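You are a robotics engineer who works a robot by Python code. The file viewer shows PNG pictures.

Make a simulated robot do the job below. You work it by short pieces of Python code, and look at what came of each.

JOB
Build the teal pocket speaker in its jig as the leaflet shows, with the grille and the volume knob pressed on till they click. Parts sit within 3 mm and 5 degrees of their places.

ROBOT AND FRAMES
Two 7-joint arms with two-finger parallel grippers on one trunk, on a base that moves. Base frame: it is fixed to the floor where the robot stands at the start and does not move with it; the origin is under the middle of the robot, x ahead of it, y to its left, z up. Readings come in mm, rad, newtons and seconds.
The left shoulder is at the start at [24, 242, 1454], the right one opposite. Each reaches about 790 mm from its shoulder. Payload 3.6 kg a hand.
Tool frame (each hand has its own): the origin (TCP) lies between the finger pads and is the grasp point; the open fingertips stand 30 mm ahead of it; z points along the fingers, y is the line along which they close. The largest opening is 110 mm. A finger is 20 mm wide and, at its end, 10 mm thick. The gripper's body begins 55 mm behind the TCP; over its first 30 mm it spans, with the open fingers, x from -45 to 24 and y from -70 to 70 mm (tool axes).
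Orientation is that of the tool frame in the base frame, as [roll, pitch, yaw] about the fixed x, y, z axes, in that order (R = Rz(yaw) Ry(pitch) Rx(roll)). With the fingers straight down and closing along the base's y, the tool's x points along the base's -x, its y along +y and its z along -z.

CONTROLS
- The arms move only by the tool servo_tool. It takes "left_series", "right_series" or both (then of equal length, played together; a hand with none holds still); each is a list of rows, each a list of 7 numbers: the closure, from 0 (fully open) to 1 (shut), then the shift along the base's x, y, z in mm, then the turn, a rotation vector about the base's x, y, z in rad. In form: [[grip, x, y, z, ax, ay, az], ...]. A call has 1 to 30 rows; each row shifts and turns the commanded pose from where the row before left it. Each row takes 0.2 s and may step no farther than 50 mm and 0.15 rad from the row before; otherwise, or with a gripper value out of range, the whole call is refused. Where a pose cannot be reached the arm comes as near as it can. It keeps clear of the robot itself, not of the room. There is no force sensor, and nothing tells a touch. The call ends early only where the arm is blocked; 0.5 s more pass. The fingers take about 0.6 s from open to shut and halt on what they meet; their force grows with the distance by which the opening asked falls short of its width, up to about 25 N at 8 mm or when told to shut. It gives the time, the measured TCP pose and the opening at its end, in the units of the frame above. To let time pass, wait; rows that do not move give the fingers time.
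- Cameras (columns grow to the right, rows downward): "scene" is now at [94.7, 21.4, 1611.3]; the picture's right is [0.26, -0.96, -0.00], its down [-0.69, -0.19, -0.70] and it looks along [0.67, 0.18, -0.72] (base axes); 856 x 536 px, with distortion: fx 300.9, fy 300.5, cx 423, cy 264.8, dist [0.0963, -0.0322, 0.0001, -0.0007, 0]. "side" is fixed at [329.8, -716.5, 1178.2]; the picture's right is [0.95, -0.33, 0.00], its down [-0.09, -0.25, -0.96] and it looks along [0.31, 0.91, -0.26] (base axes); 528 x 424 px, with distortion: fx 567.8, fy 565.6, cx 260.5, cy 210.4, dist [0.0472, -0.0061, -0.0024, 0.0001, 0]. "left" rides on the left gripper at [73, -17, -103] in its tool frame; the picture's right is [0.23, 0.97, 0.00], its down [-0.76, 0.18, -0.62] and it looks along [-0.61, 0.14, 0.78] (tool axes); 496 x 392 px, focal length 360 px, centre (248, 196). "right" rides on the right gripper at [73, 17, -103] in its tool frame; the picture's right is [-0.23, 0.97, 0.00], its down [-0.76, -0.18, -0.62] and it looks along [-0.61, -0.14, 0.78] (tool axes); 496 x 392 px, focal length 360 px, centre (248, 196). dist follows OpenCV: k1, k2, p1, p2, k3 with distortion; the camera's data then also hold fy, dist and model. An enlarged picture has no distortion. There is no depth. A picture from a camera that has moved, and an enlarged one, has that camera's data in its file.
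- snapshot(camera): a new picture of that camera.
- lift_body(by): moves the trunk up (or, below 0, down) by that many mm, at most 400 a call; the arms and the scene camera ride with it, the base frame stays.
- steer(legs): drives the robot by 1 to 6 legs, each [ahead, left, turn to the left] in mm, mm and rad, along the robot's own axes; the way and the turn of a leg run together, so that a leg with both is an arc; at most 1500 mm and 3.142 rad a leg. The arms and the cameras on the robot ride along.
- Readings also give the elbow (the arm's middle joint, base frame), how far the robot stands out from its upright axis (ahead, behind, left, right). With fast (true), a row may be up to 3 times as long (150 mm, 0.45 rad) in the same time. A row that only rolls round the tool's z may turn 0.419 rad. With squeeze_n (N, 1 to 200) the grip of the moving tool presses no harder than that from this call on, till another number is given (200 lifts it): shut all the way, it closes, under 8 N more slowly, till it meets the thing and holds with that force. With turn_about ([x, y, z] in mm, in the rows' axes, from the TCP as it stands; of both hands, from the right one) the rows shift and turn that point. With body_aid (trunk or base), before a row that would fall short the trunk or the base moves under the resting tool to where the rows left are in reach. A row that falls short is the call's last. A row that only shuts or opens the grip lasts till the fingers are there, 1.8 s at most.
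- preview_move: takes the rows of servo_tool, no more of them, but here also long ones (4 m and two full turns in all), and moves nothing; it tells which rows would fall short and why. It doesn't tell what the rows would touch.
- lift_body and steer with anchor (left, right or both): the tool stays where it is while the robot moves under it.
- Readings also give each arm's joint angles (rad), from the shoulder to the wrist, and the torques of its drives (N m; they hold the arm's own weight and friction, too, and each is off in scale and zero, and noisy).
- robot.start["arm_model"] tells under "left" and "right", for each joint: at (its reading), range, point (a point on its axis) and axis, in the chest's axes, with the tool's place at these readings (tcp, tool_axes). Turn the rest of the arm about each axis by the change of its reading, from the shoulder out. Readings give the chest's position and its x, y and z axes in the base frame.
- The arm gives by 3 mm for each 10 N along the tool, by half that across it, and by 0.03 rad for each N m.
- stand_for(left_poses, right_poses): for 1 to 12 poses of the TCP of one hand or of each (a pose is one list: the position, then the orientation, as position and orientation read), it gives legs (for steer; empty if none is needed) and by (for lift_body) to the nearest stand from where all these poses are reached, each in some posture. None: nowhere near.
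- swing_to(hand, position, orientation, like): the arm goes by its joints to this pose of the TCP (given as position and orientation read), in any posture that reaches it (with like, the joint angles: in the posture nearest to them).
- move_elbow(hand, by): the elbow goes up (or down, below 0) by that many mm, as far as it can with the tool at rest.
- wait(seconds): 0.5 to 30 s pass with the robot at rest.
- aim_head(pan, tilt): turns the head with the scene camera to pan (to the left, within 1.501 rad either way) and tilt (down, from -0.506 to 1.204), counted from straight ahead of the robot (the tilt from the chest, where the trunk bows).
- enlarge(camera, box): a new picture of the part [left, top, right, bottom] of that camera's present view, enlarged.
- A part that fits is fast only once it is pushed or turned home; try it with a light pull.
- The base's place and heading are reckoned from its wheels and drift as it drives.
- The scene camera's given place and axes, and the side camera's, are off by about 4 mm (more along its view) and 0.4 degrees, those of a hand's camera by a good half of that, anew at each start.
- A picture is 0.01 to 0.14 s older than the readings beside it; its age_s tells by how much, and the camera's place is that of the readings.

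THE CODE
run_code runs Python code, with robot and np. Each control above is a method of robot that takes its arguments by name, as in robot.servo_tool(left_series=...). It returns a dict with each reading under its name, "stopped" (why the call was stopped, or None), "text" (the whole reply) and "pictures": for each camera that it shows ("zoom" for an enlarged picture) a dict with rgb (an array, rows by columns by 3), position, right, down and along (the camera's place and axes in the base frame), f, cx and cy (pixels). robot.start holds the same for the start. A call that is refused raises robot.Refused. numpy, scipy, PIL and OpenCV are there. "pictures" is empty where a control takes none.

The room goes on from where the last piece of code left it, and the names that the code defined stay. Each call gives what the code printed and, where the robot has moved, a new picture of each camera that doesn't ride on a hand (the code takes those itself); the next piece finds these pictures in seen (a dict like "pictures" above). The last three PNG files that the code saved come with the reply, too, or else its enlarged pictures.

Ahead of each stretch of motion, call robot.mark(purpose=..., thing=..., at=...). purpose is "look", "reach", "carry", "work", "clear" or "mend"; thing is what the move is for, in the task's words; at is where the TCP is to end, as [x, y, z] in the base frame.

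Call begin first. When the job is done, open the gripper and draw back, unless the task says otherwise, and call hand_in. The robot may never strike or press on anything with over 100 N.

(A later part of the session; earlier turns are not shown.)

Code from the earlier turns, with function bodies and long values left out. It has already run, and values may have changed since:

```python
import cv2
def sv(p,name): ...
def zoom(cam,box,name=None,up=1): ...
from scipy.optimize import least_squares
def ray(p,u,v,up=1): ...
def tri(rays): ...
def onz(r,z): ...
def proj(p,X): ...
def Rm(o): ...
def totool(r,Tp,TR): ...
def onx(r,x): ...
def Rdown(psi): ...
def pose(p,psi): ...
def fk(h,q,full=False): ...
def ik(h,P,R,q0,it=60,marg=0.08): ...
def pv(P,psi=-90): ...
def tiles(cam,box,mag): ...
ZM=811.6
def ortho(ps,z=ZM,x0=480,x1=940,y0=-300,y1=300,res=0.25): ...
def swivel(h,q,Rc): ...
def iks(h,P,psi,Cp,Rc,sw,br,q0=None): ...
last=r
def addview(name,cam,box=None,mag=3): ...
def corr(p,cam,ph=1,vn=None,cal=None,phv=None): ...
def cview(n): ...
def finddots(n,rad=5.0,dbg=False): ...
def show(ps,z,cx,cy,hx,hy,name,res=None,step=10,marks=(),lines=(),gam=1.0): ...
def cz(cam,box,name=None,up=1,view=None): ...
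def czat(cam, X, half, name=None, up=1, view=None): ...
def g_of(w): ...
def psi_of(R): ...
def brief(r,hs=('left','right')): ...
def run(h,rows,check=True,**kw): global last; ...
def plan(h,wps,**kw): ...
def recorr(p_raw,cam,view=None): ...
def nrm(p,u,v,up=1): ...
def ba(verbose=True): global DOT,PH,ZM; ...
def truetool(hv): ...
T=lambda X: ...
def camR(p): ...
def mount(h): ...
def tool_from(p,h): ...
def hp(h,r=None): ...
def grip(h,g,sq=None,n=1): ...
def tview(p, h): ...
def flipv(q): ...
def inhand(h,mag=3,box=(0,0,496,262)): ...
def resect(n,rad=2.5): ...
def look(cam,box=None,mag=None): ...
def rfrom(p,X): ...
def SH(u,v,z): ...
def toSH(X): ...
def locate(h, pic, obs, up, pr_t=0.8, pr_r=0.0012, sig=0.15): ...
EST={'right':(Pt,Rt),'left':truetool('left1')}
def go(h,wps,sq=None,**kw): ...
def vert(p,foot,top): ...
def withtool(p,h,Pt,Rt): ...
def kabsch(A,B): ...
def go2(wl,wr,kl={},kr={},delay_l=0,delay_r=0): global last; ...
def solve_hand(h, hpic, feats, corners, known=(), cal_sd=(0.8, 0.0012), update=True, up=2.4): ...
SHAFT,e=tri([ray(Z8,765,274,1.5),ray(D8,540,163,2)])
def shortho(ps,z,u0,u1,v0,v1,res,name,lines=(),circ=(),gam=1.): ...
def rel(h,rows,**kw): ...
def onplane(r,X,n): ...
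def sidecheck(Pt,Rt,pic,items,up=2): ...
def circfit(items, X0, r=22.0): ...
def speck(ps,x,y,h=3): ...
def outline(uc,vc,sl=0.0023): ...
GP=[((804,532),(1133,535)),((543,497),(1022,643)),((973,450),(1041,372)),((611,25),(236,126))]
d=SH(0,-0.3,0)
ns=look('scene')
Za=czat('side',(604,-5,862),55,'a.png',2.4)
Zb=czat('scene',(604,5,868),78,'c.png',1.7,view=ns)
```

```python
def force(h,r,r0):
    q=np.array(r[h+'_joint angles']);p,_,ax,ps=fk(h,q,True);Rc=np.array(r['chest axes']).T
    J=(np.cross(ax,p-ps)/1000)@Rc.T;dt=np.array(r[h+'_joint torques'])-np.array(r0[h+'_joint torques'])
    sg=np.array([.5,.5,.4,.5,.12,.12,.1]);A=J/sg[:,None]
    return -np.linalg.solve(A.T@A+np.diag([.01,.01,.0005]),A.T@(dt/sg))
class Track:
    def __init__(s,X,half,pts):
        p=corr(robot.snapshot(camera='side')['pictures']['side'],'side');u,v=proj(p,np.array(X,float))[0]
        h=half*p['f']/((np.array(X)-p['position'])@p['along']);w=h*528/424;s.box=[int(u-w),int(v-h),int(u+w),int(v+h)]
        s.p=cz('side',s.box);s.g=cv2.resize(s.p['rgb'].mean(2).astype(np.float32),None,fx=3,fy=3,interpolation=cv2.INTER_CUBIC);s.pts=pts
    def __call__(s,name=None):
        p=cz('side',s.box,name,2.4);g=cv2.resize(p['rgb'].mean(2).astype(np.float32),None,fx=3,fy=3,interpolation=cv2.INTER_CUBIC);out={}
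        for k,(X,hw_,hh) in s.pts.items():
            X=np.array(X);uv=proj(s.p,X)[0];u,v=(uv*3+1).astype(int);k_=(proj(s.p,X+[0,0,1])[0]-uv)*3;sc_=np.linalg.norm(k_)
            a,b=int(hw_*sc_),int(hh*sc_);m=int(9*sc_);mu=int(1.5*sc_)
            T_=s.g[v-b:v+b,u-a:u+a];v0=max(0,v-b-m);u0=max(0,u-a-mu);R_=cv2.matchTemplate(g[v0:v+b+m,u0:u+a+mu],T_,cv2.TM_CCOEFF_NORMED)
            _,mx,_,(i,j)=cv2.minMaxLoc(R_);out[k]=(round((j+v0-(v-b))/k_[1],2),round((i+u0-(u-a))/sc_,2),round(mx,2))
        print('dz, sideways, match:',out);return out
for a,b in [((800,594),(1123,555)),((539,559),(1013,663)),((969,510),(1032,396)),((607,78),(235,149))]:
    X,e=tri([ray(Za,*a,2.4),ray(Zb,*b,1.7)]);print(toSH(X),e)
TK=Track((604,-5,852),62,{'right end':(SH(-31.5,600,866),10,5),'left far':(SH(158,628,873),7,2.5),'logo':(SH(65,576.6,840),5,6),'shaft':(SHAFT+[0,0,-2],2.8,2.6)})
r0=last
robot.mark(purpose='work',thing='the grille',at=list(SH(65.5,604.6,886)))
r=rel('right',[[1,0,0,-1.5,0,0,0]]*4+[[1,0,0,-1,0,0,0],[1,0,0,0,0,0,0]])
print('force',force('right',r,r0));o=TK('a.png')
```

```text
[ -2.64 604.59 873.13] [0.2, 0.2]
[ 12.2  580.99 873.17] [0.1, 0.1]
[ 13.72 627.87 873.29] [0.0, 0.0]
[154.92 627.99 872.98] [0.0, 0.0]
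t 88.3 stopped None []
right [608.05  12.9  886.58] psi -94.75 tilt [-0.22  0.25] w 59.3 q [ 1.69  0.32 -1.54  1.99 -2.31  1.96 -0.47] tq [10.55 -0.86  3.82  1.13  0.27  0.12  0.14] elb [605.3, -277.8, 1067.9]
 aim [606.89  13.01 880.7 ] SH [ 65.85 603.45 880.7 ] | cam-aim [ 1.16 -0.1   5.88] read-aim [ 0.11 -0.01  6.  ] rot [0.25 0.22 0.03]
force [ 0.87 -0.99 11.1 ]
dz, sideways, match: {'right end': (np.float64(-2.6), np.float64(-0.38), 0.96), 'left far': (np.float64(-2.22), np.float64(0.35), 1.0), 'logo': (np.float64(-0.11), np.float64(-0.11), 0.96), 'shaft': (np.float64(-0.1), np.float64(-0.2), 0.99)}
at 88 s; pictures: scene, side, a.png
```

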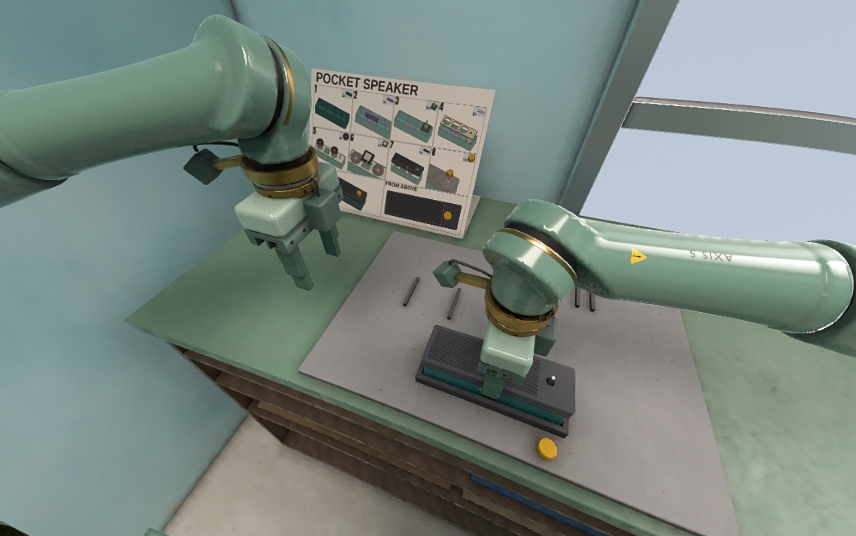

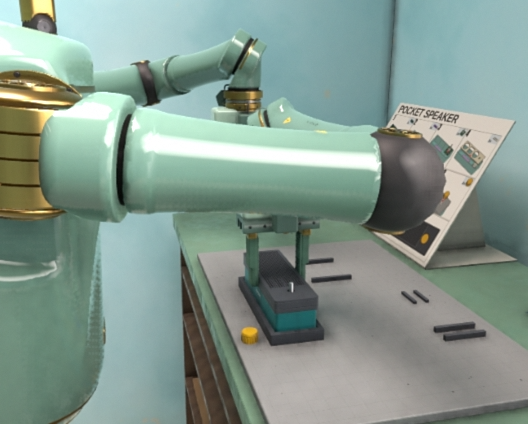

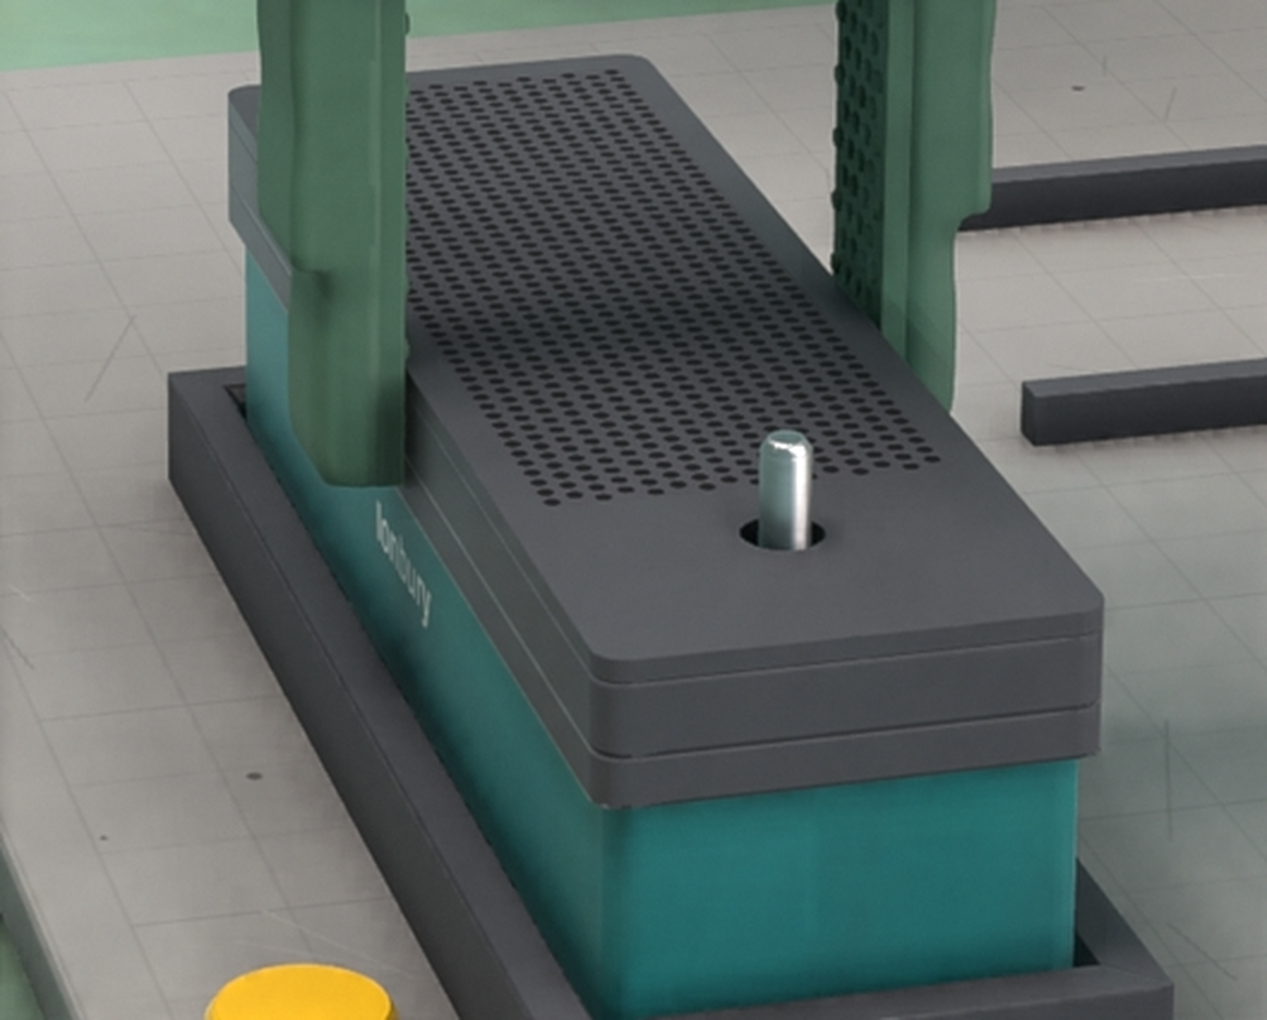

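```python
r=rel('right',[[1,0,0,-1.8,0,0,0]]*3+[[1,0,0,0,0,0,0]])
print('force',force('right',r,r0));o=TK('a.png')
```

```text
t 89.2 stopped None []
right [607.15  12.73 887.21] psi -94.82 tilt [0.06 0.14] w 59.3 q [ 1.69  0.32 -1.54  1.99 -2.31  1.96 -0.46] tq [ 6.52 -1.16 -0.89 -0.54  0.03 -0.32  0.08] elb [605.3, -277.8, 1067.9]
 aim [606.89  13.01 875.3 ] SH [ 65.85 603.45 875.3 ] | cam-aim [ 0.26 -0.27 11.91] read-aim [ 0.01  0.19 11.2 ] rot [ 0.14 -0.06 -0.05]
force [-0.66 -3.13 27.17]
dz, sideways, match: {'right end': (np.float64(-2.6), np.float64(-0.29), 0.96), 'left far': (np.float64(-2.34), np.float64(0.35), 0.99), 'logo': (np.float64(-0.11), np.float64(-0.11), 0.96), 'shaft': (np.float64(-0.1), np.float64(-0.2), 0.99)}
at 89 s; pictures: scene, side, a.png
```

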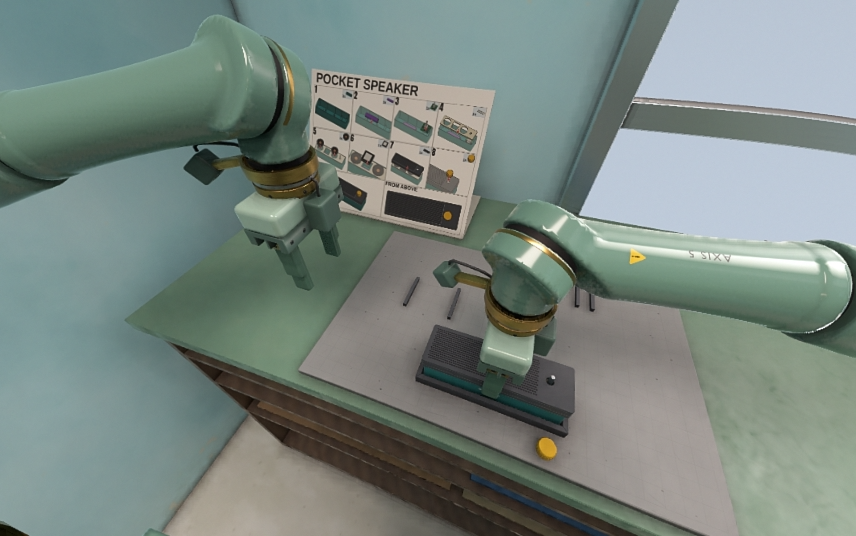

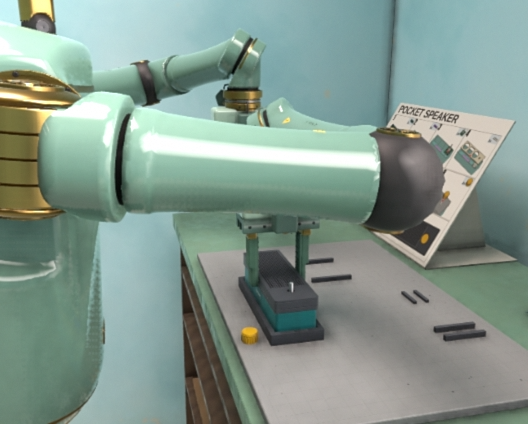

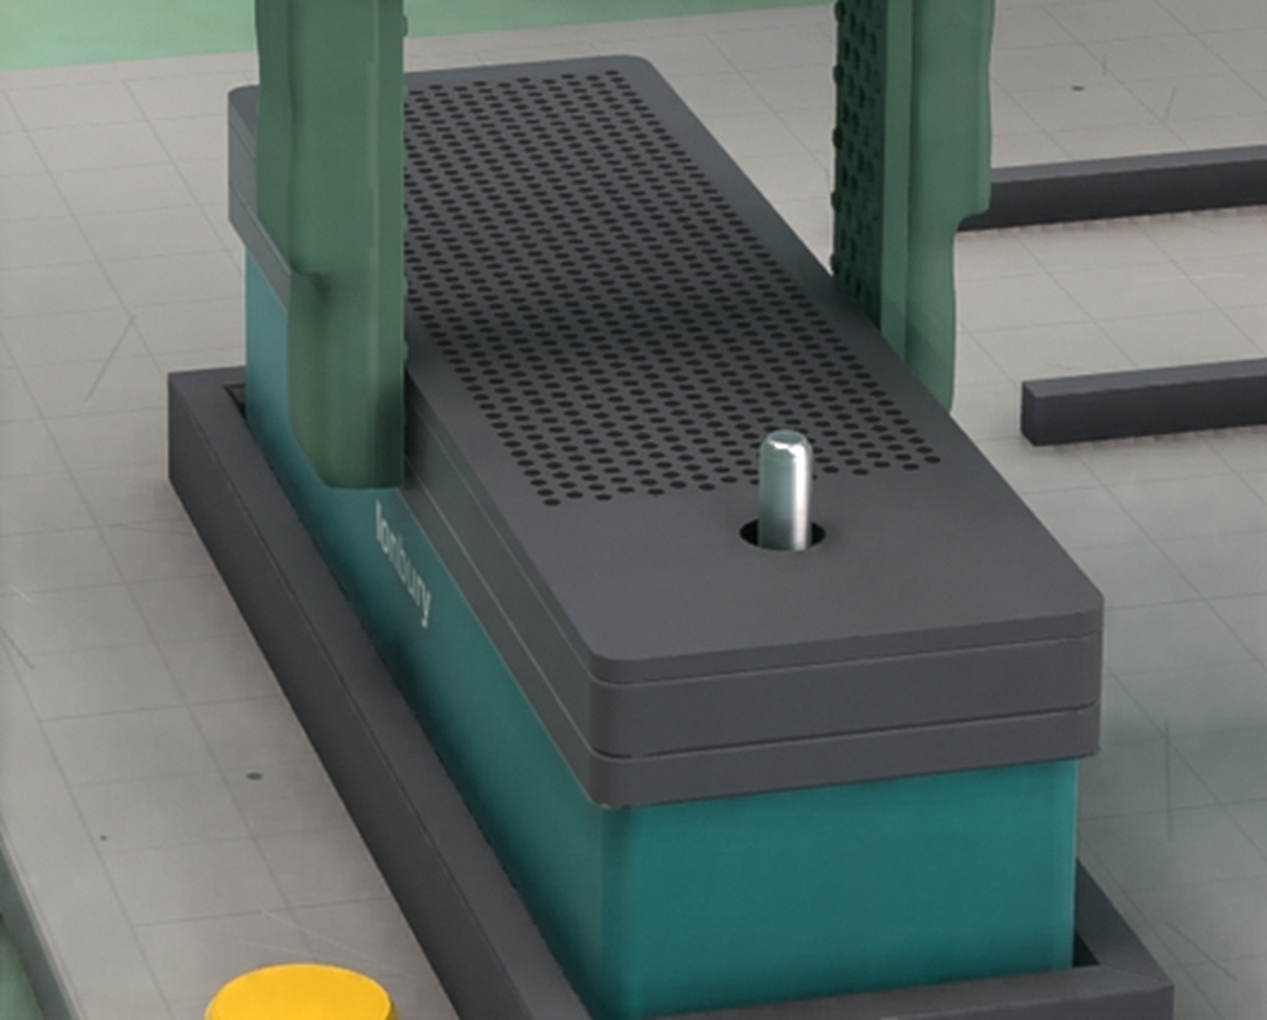

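```python
r=rel('right',[[1,0,0,4,0,0,0],[1,0,0,4,0,0,0],[1,0,0,3,0,0,0],[1,0,0,2,0,0,0],[1,0,0,0,0,0,0]])
print('force',force('right',r,r0));o=TK('a.png')
```

```text
t 90.3 stopped None []
right [608.66  12.88 889.14] psi -94.78 tilt [-0.18 -0.05] w 59.3 q [ 1.7   0.32 -1.54  1.99 -2.3   1.96 -0.46] tq [15.67 -0.74  8.59  0.39 -0.11  0.05  0.01] elb [604.0, -278.1, 1074.2]
 aim [606.89  13.01 888.3 ] SH [ 65.85 603.45 888.3 ] | cam-aim [ 1.77 -0.13  0.84] read-aim [ 1.81 -0.11 -0.4 ] rot [-0.05  0.18 -0.01]
force [-1.34 -0.3  -4.24]
dz, sideways, match: {'right end': (np.float64(-1.44), np.float64(-0.67), 0.95), 'left far': (np.float64(-1.4), np.float64(0.93), 0.99), 'logo': (np.float64(1.08), np.float64(0.22), 0.97), 'shaft': (np.float64(1.08), np.float64(0.29), 0.99)}
at 90 s; pictures: scene, side, a.png
```

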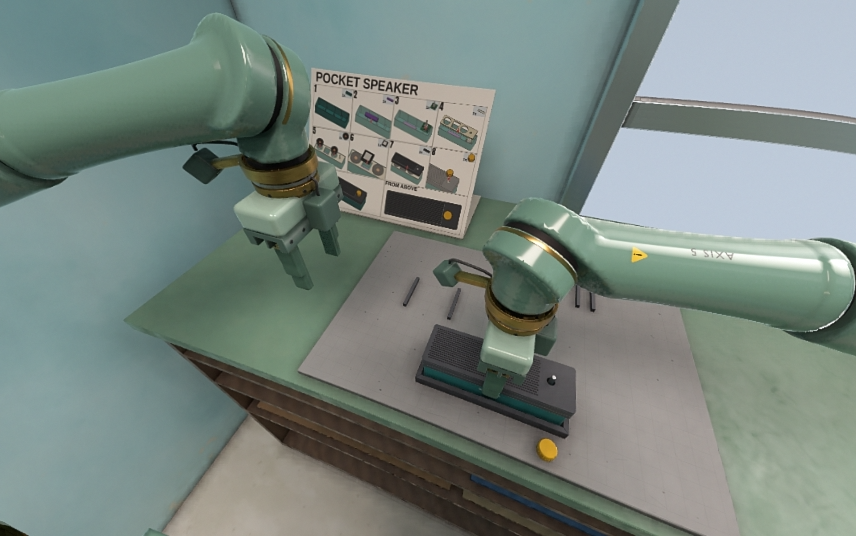

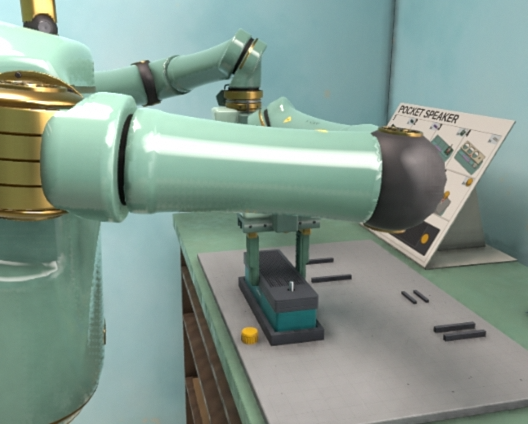

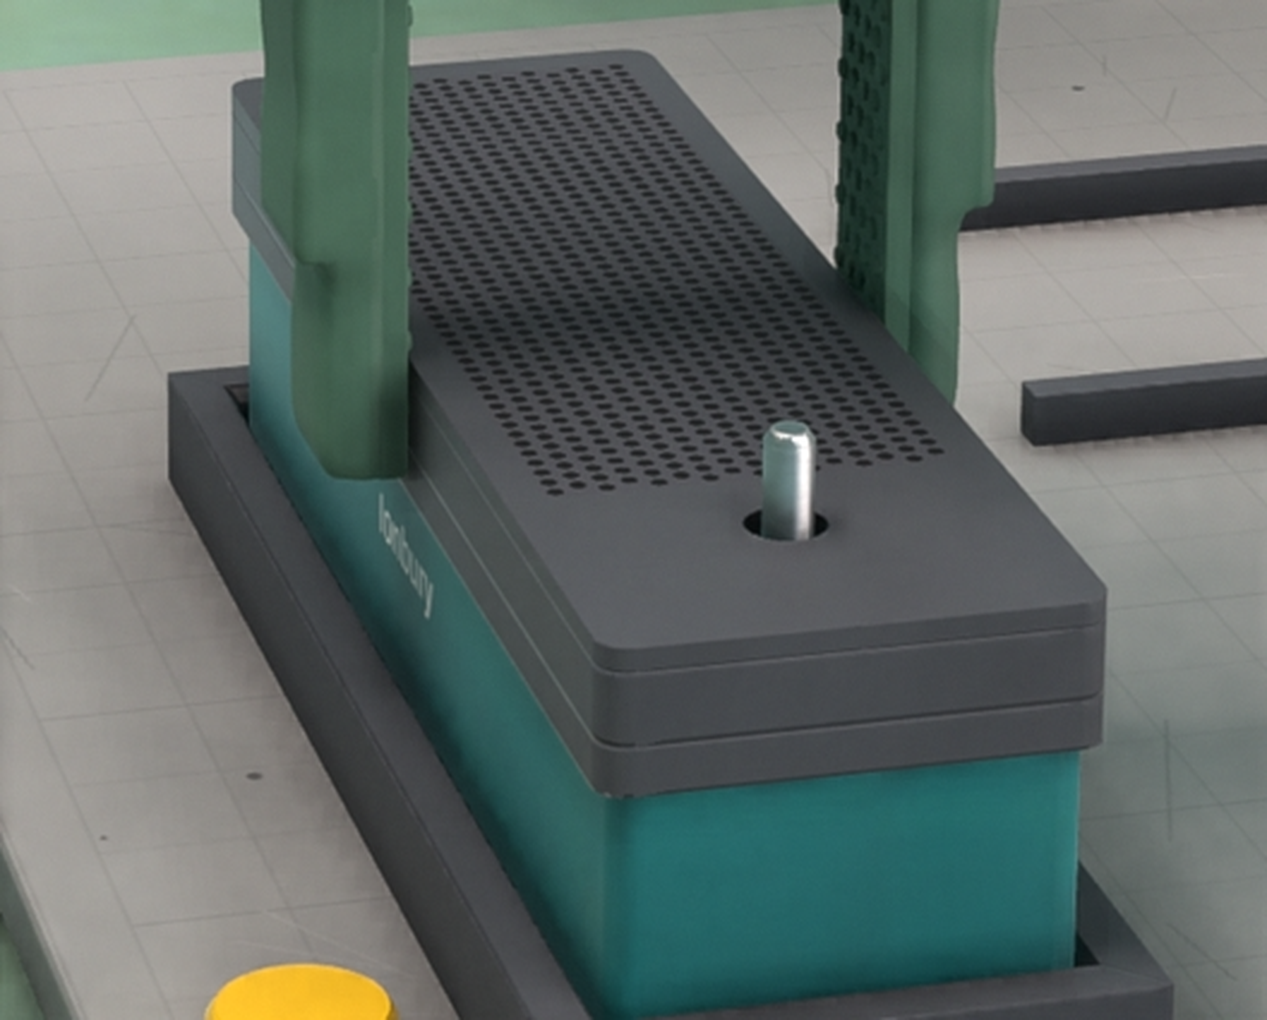

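```python
r=rel('right',[[1,0,-0.0,-1.7,0,0,0],[1,0,0,-1.7,0,0,0]])
print('force',force('right',r,r0));o=TK()
ns=look('scene')
Zk=czat('scene',(541,-63,820),22,view=ns);Dk=czat('side',(541,-63,818),20,'a.png',2)
fk_=show([Zk],ZM+13,541,-63,20,24,'b.png',res=0.05)
```

```text
t 90.9 stopped None []
right [608.58  12.73 886.39] psi -94.61 tilt [-0.12  0.13] w 59.3 q [ 1.7   0.32 -1.54  1.99 -2.31  1.96 -0.46] tq [13.77 -0.27  7.52  0.02 -0.09 -0.34  0.02] elb [605.7, -277.4, 1071.6]
 aim [606.89  13.01 884.9 ] SH [ 65.85 603.45 884.9 ] | cam-aim [ 1.69 -0.28  1.49] read-aim [ 0.01 -0.41  0.5 ] rot [0.13 0.12 0.16]
force [-1.64 -2.14  1.22]
dz, sideways, match: {'right end': (np.float64(-2.31), np.float64(-0.38), 0.96), 'left far': (np.float64(-2.22), np.float64(0.12), 0.99), 'logo': (np.float64(0.11), np.float64(-0.22), 0.96), 'shaft': (np.float64(0.2), np.float64(-0.1), 0.98)}
scene38 18 dots; max res 0.06 vn [ 0.08 -0.12  0.56] [-0.2  -0.01 -0.36]
b.png x=561.00-0.0500*row, y=-39.00-0.0500*col
at 91 s; pictures: scene, side, a.png, b.png
```

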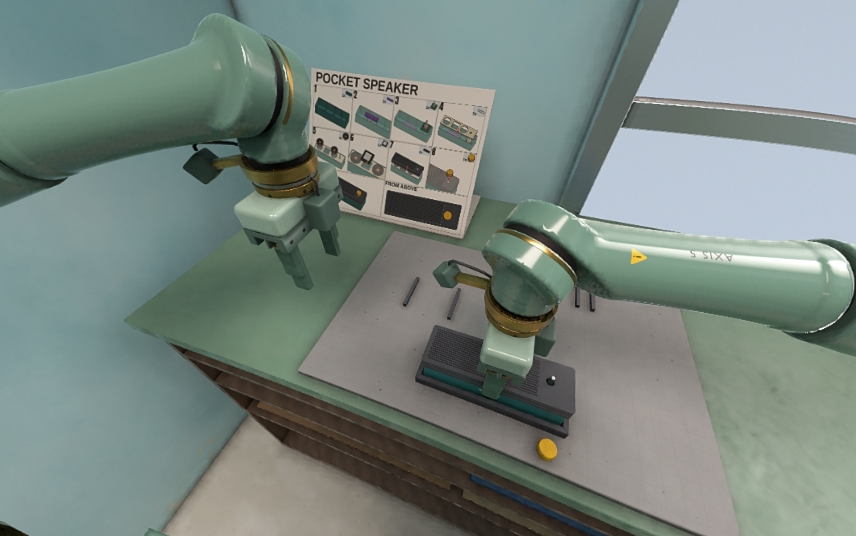

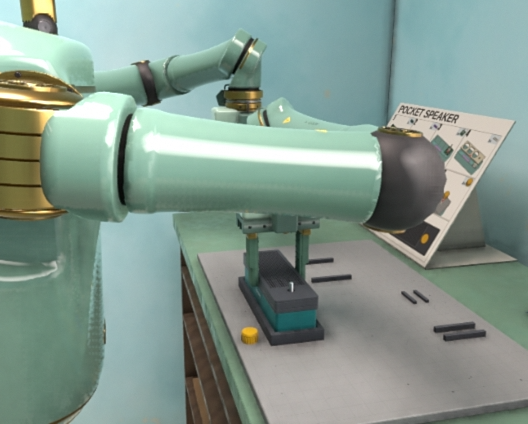

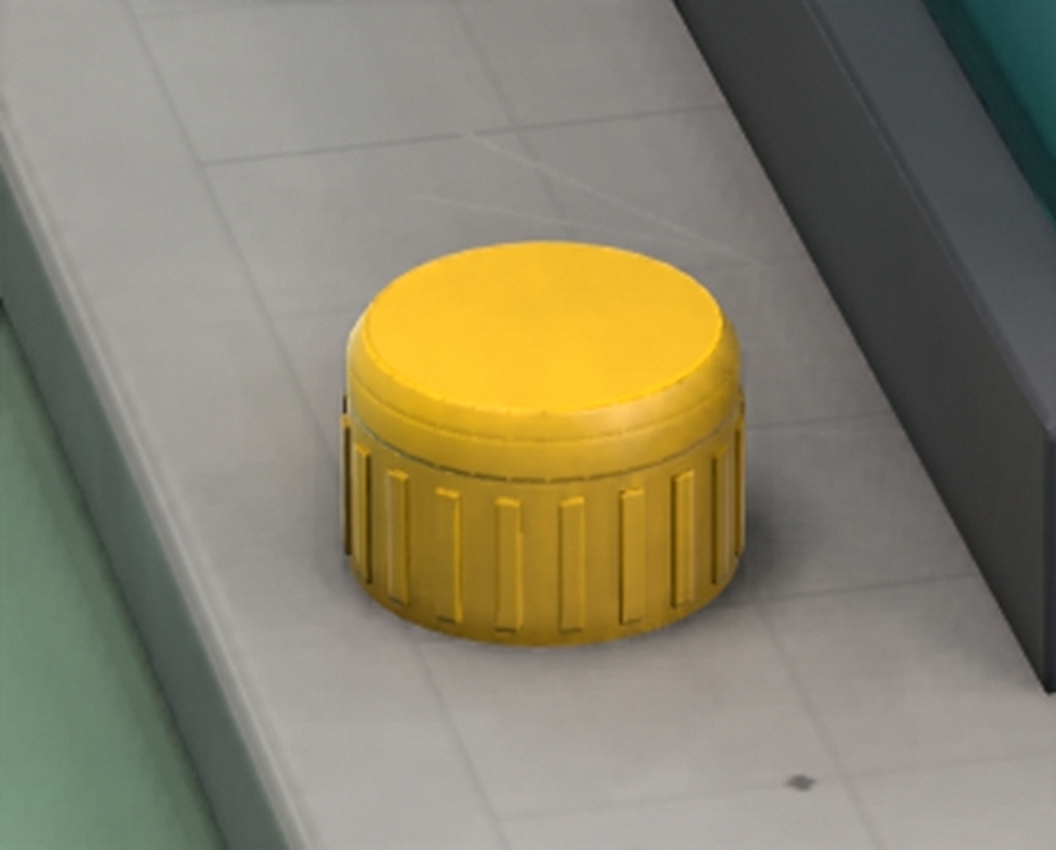

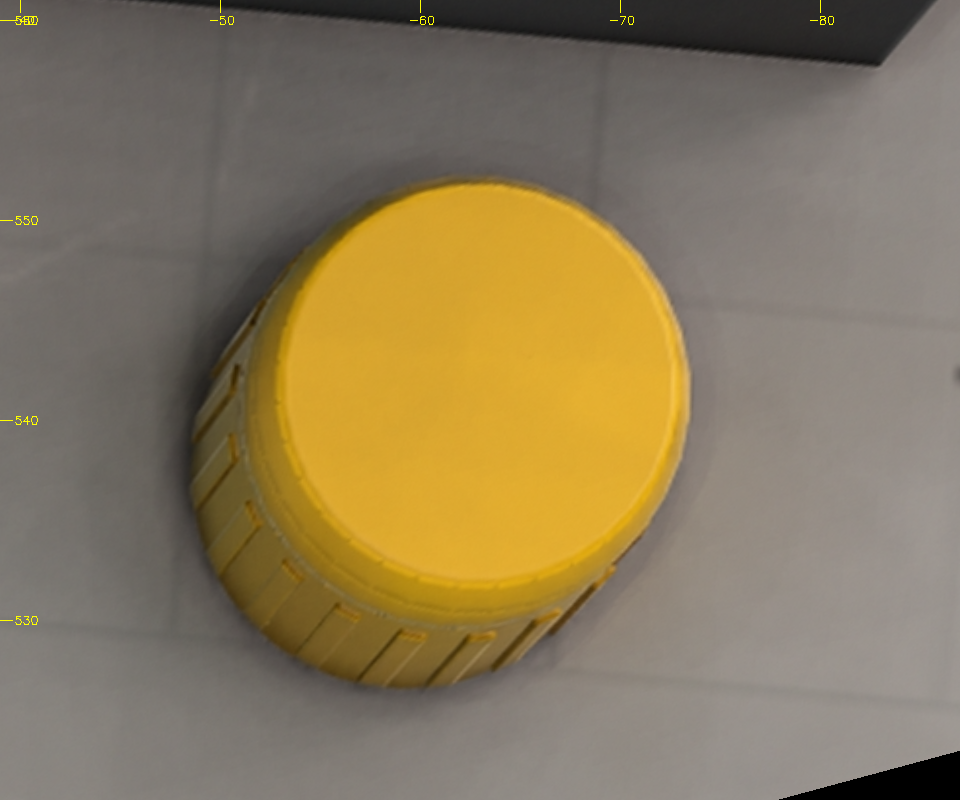

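```python
KN,e=tri([rfrom(Zk,fk_(481,381)),ray(Dk,543,326,2)]);print(KN,KN[2]-ZM,toSH(KN),e)
robot.mark(purpose='clear',thing='the grille',at=list(SH(65.5,604.6,925)))
grip('right',g_of(72))
EST['right']=(SH(65.5,604.5,885.8),Rdown(-94.75));P=EST['right'][0]
robot.mark(purpose='reach',thing='the volume knob',at=[KN[0],KN[1],843.5])
go('right',[((P[0],P[1],930),None,None,18),((KN[0],KN[1],930),-5,g_of(36)),((KN[0],KN[1],843.6),None,None,16)],blend=14)
nr=look('right');ns=look('scene');P=EST['right'][0]
Za=czat('side',P+[0,0,-22],22,'a.png',2)
IH=inhand('right',2.5,(120,60,380,220))
f1=show(IH,-(P[2]-KN[2]),0,0,25,35,'c.png',res=0.07,marks=[(0,0,10)])
Zb=czat('scene',SHAFT,22,'b.png',1.2,view=ns)
```

```text
[541.63 -62.81 824.62] 13.825909738406494 [-15.37 545.05 824.62] [0.0, 0.0]
t 91.6 stopped None []
right [609.13  12.62 886.7 ] psi -94.55 tilt [-0.08  0.03] w 72.4 q [ 1.7   0.32 -1.55  1.99 -2.31  1.96 -0.46] tq [14.56 -0.13  7.6   0.62  0.14  0.17  0.13] elb [605.7, -277.4, 1071.6]
20 rows
t 95.9 stopped None []
right [542.07 -62.   842.38] psi -5.16 tilt [-0.22  0.1 ] w 36.4 q [ 1.77  0.54 -1.81  2.34 -2.27  1.69 -1.75] tq [12.78  0.13  6.65  1.41  0.14  0.15  0.14] elb [585.5, -341.0, 1087.4]
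 aim [541.63 -62.81 843.6 ] SH [-15.37 545.05 843.6 ] | cam-aim [ 0.44  0.82 -1.22] read-aim [-0.23  0.21  0.7 ] rot [ 0.1   0.22 -0.16]
right39 3 dots; max res 0.05 vn [-0.33  1.07 -1.49] [-0.55 -0.87  0.5 ]
  true tool [541.92 -62.41 844.25] psi -5.21 tilt [-0.2   0.07]  given [542.07 -62.   842.38]
scene40 19 dots; max res 0.08 vn [0.34 0.13 0.07] [ 0.25 -0.05 -0.08]
c.png x=25.00-0.0700*row, y=35.00-0.0700*col
at 96 s; pictures: scene, side, a.png, c.png, b.png
```

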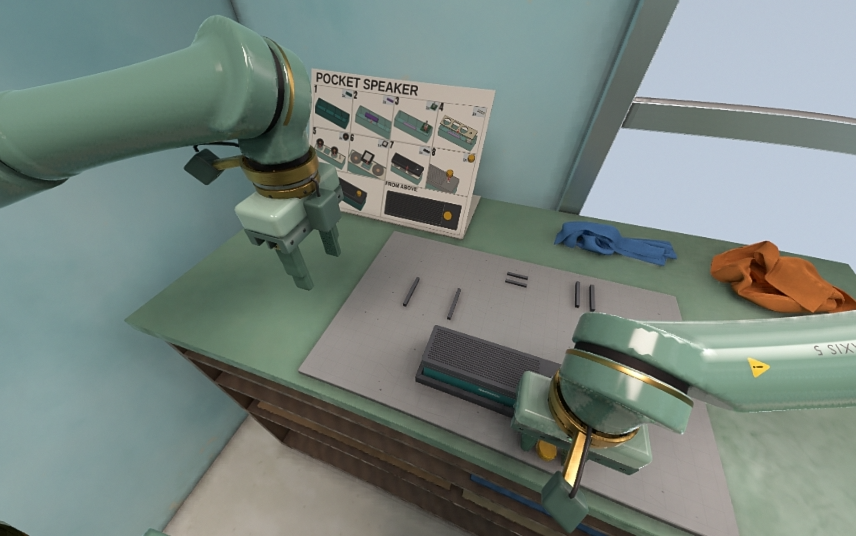

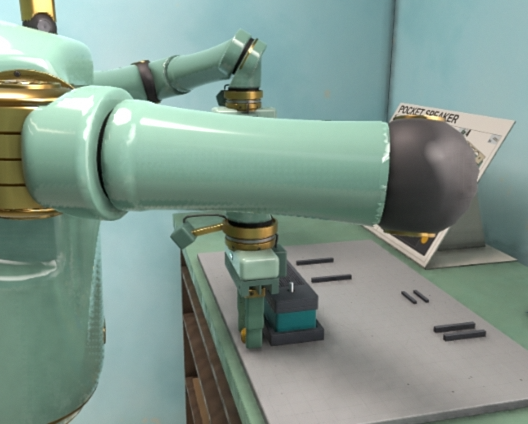

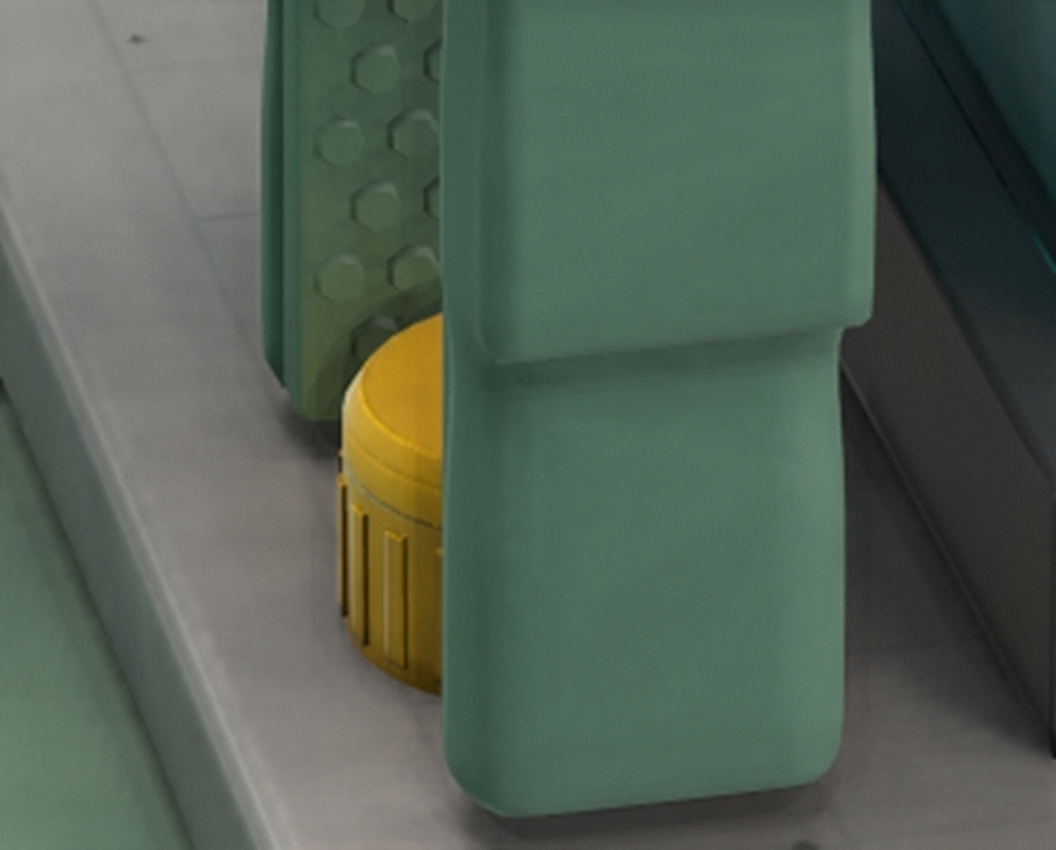

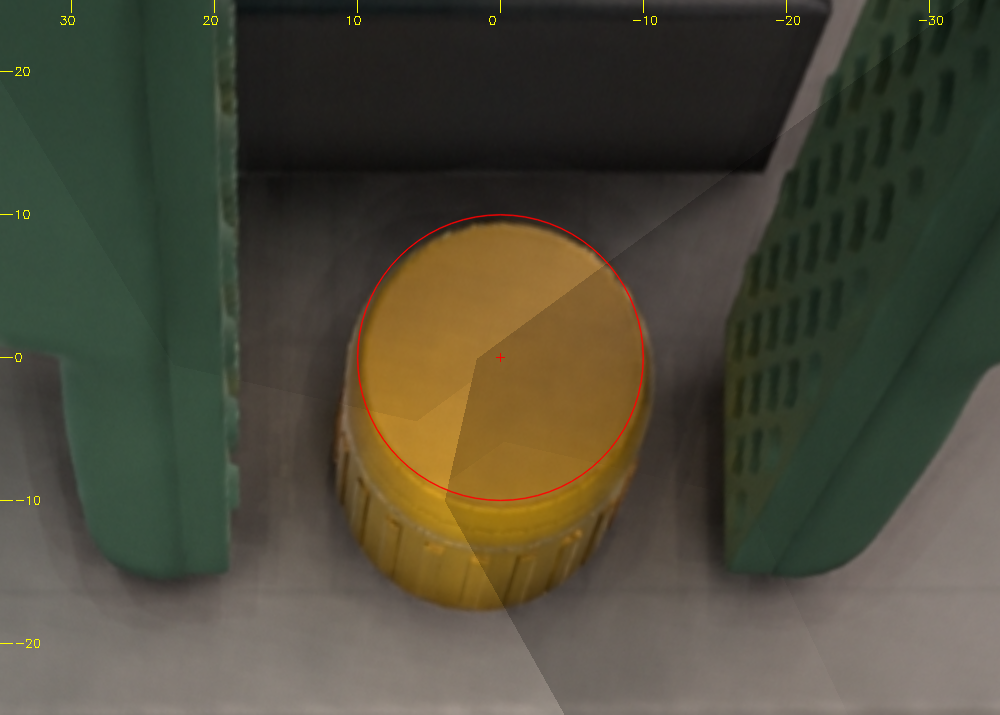

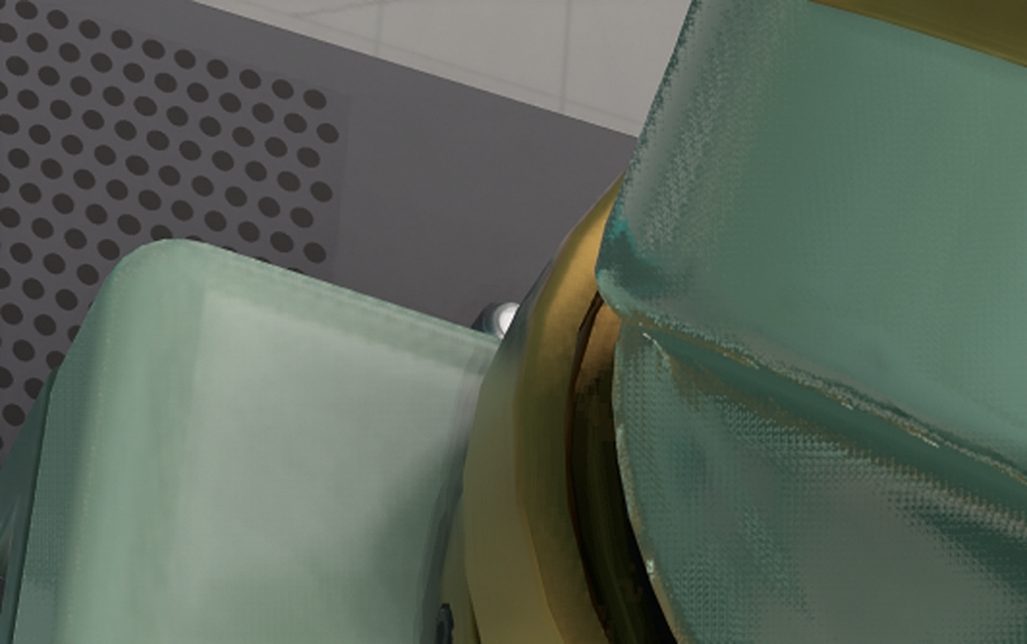

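```python
EST['right']=truetool(nr)
r=grip('right',1.0,200)
if 18<r['right_gripper_width']<24:
    robot.mark(purpose='carry',thing='the volume knob',at=list(SH(-3.1,605,906)))
    P=EST['right'][0]
    go('right',[((P[0],P[1],932),None,None,22),(SH(-3.1,605.1,932),-5,None,20),(SH(-3.1,605.1,919.5),None,None,6)],blend=12)
    ns=look('scene');P=EST['right'][0]
    Za=czat('side',P+[0,0,-36],22,'a.png',2)
    Zb=czat('scene',P+[0,0,-33],25,'b.png',1.5,view=ns)
    Zc=cz('right',[150,70,350,210],'c.png',2.4)
```

```text
t 96.9 stopped None []
right [542.57 -61.83 842.17] psi -5.15 tilt [-0.23  0.13] w 20.6 q [ 1.77  0.54 -1.81  2.34 -2.27  1.68 -1.75] tq [12.   -0.33  6.35  1.21  0.18  0.15  0.05] elb [585.5, -341.0, 1087.4]
10 rows
t 99.5 stopped None []
right [602.01 -55.92 918.72] psi -5.13 tilt [-0.1   0.13] w 20.6 q [ 1.95  0.55 -1.68  2.17 -2.04  1.77 -2.  ] tq [12.97 -0.41  6.77 -0.41  0.1   0.1   0.11] elb [580.4, -345.3, 1135.8]
 aim [602.53 -55.83 919.5 ] SH [ -3.1 605.1 919.5] | cam-aim [-0.52 -0.09 -0.78] read-aim [-2.13 -0.37 -0.3 ] rot [ 0.13  0.1  -0.13]
scene41 20 dots; max res 0.07 vn [ 0.36 -0.19  0.48] [-0.08  0.09 -0.01]
at 100 s; pictures: scene, side, a.png, b.png, c.png
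```

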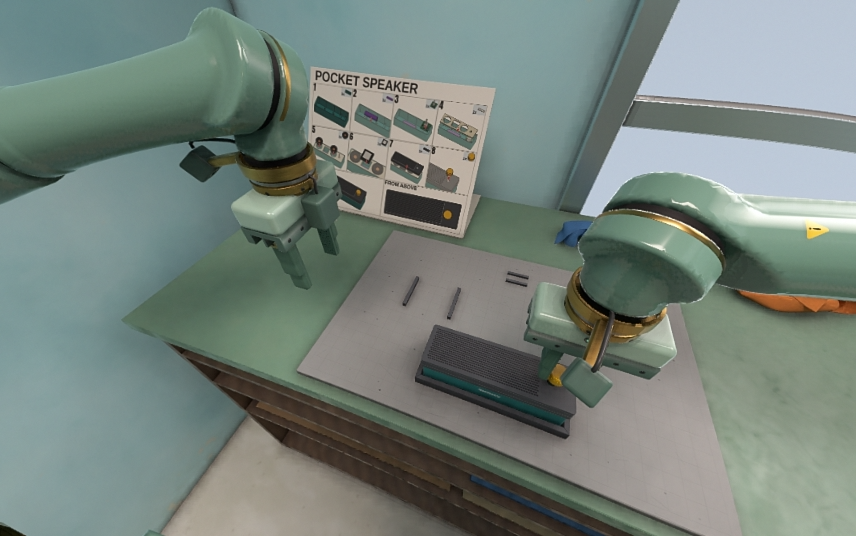

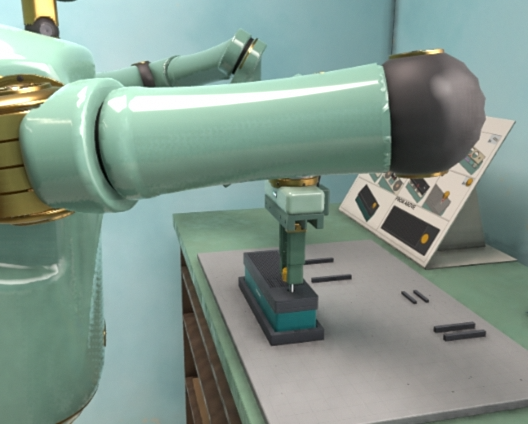

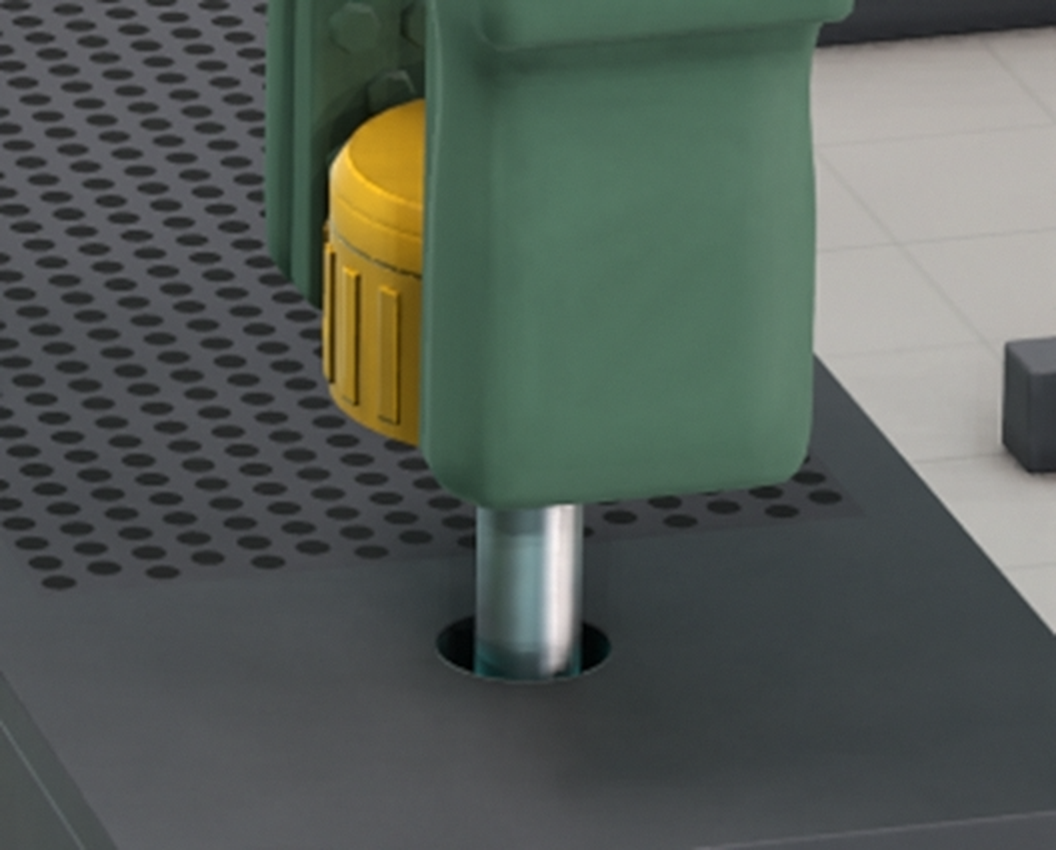

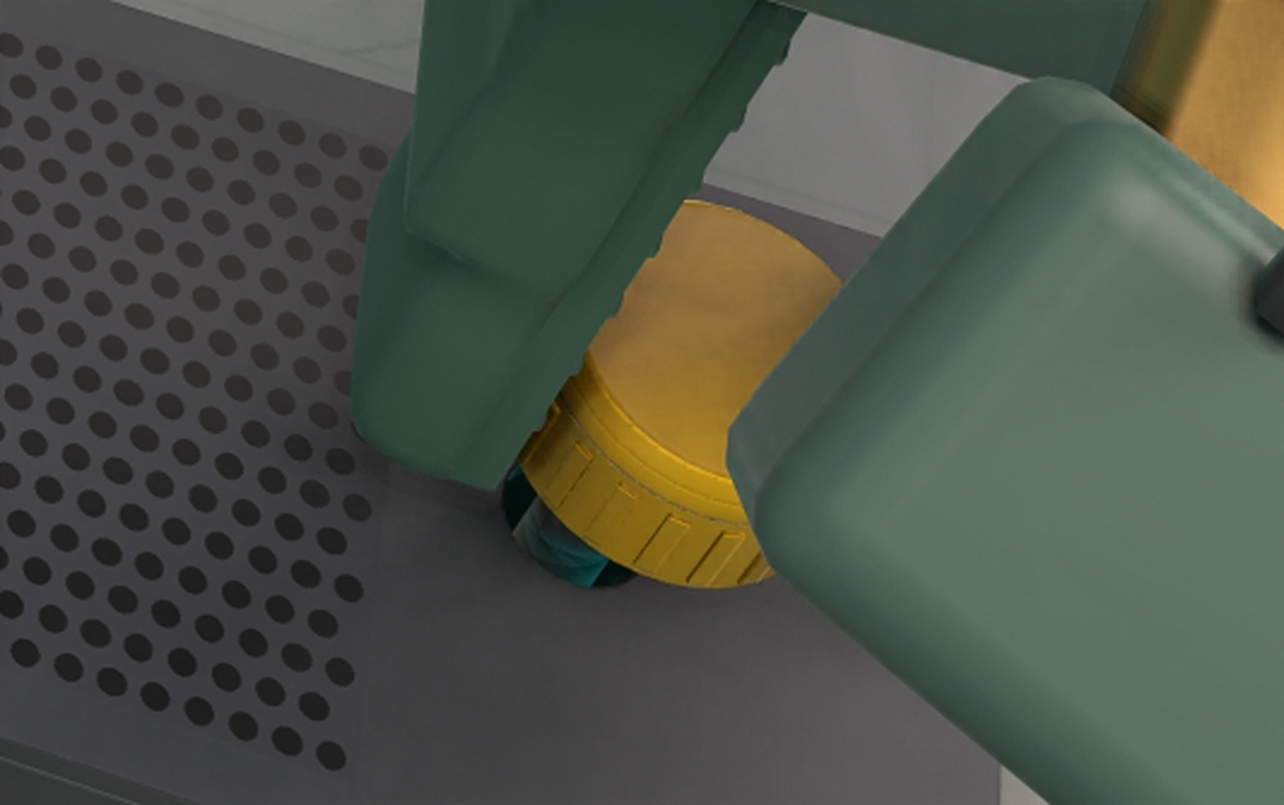

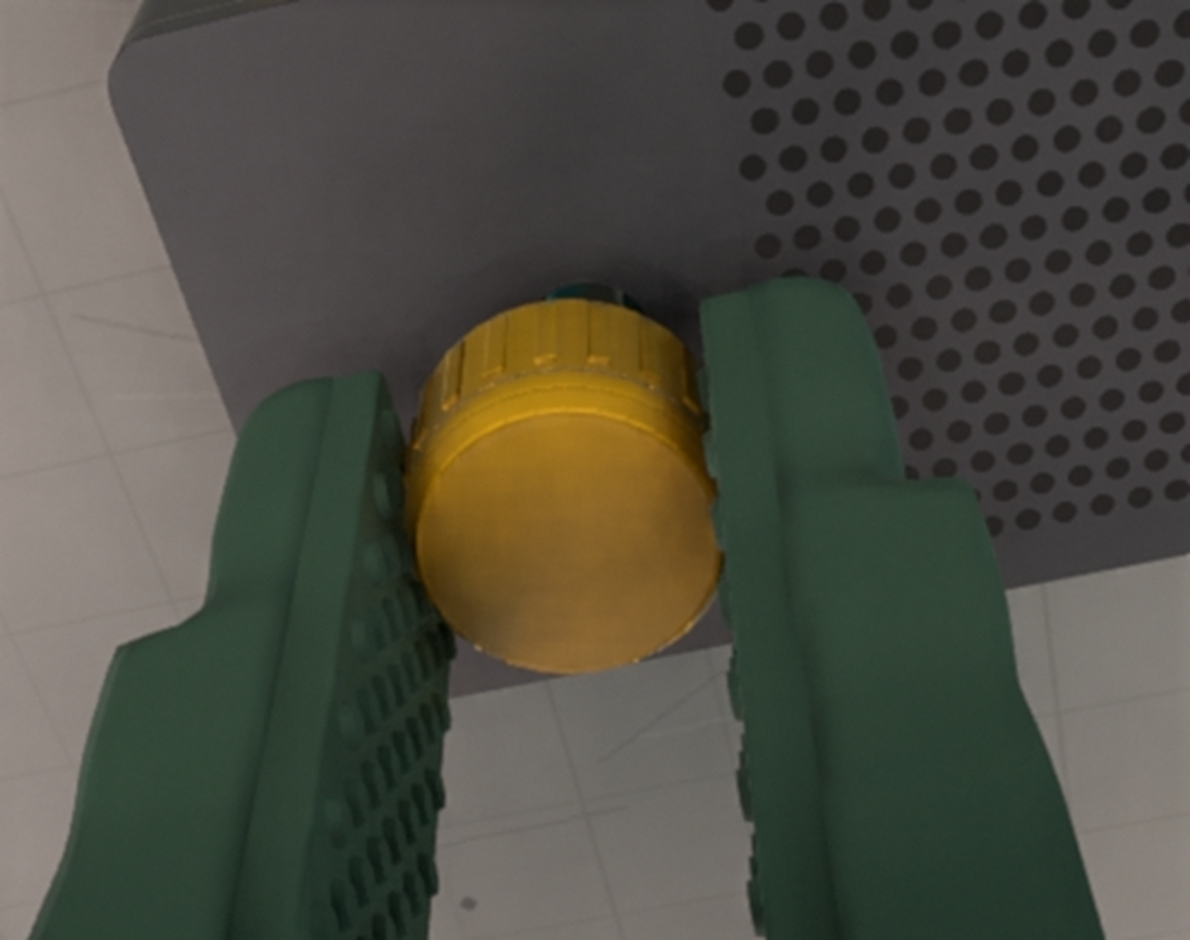

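```python
def azd(a,c):
    o,d=ray(*a);dh=d[:2]/np.linalg.norm(d[:2]);q=c[:2]-o[:2];return dh[0]*q[1]-dh[1]*q[0]
sil=[(Za,477,560,2),(Za,582,560,2),(Zb,526,516,1.5),(Zb,600,574,1.5)]
o=least_squares(lambda x:[abs(azd(a,x))-x[2] for a in sil],[*SHAFT[:2],3]);SX=np.r_[o.x[:2],882.7];print('shaft',toSH(SX),o.x[2],o.fun)
bot=[(Zb,540,495,1.5),(Zb,600,553,1.5),(Zb,660,581,1.5),(Zb,720,588,1.5),(Zb,765,580,1.5),(Za,380,433,2),(Za,418,444,2),(Za,345,413,2)]
top=[(Zb,700,201,1.5),(Zb,790,235,1.5),(Zb,838,280,1.5),(Zb,600,370,1.5),(Zb,660,441,1.5),(Zb,725,476,1.5),(Za,348,155,2),(Za,385,110,2),(Za,423,99,2),(Za,380,195,2),(Za,423,208,2)]
def f(x):
    c=x[:3]
    return [np.linalg.norm((onz(ray(*a),c[2])-c)[:2])-11 for a in bot]+[np.linalg.norm((onz(ray(*a),c[2]+13.8)-c)[:2])-x[3] for a in top]+[abs(azd((Za,329,200,2),c))-11]
o=least_squares(f,[*SX[:2],886,9.9]);KB=o.x[:3];print('knob bottom',toSH(KB),o.x[3],o.fun)
IH=inhand('right',3,(150,70,350,210))
f1=show(IH,-(P[2]-KB[2]-13.8),0,0,25,35,'c.png',res=0.07,marks=[(0,0,9.9)])
f2=show(IH,-(P[2]-870.8),0,0,32,45,'a.png',res=0.07,marks=[(0,0,5)],gam=0.6)
```

```text
shaft [ -3.04 604.97 882.7 ] 2.9719694124095497 [ 0.01  0.01 -0.01 -0.01]
knob bottom [ -4.17 603.98 887.47] 10.031541252284105 [ 0.08  0.13  0.03 -0.13 -0.12  0.1  -0.09  0.09  0.25  0.03 -0.28 -0.42 -0.36 -0.26 -0.04  0.25  0.15  0.47  0.2   0.02]
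c.png x=25.00-0.0700*row, y=35.00-0.0700*col
a.png x=32.00-0.0700*row, y=45.00-0.0700*col
at 100 s; pictures: c.png, a.png
```

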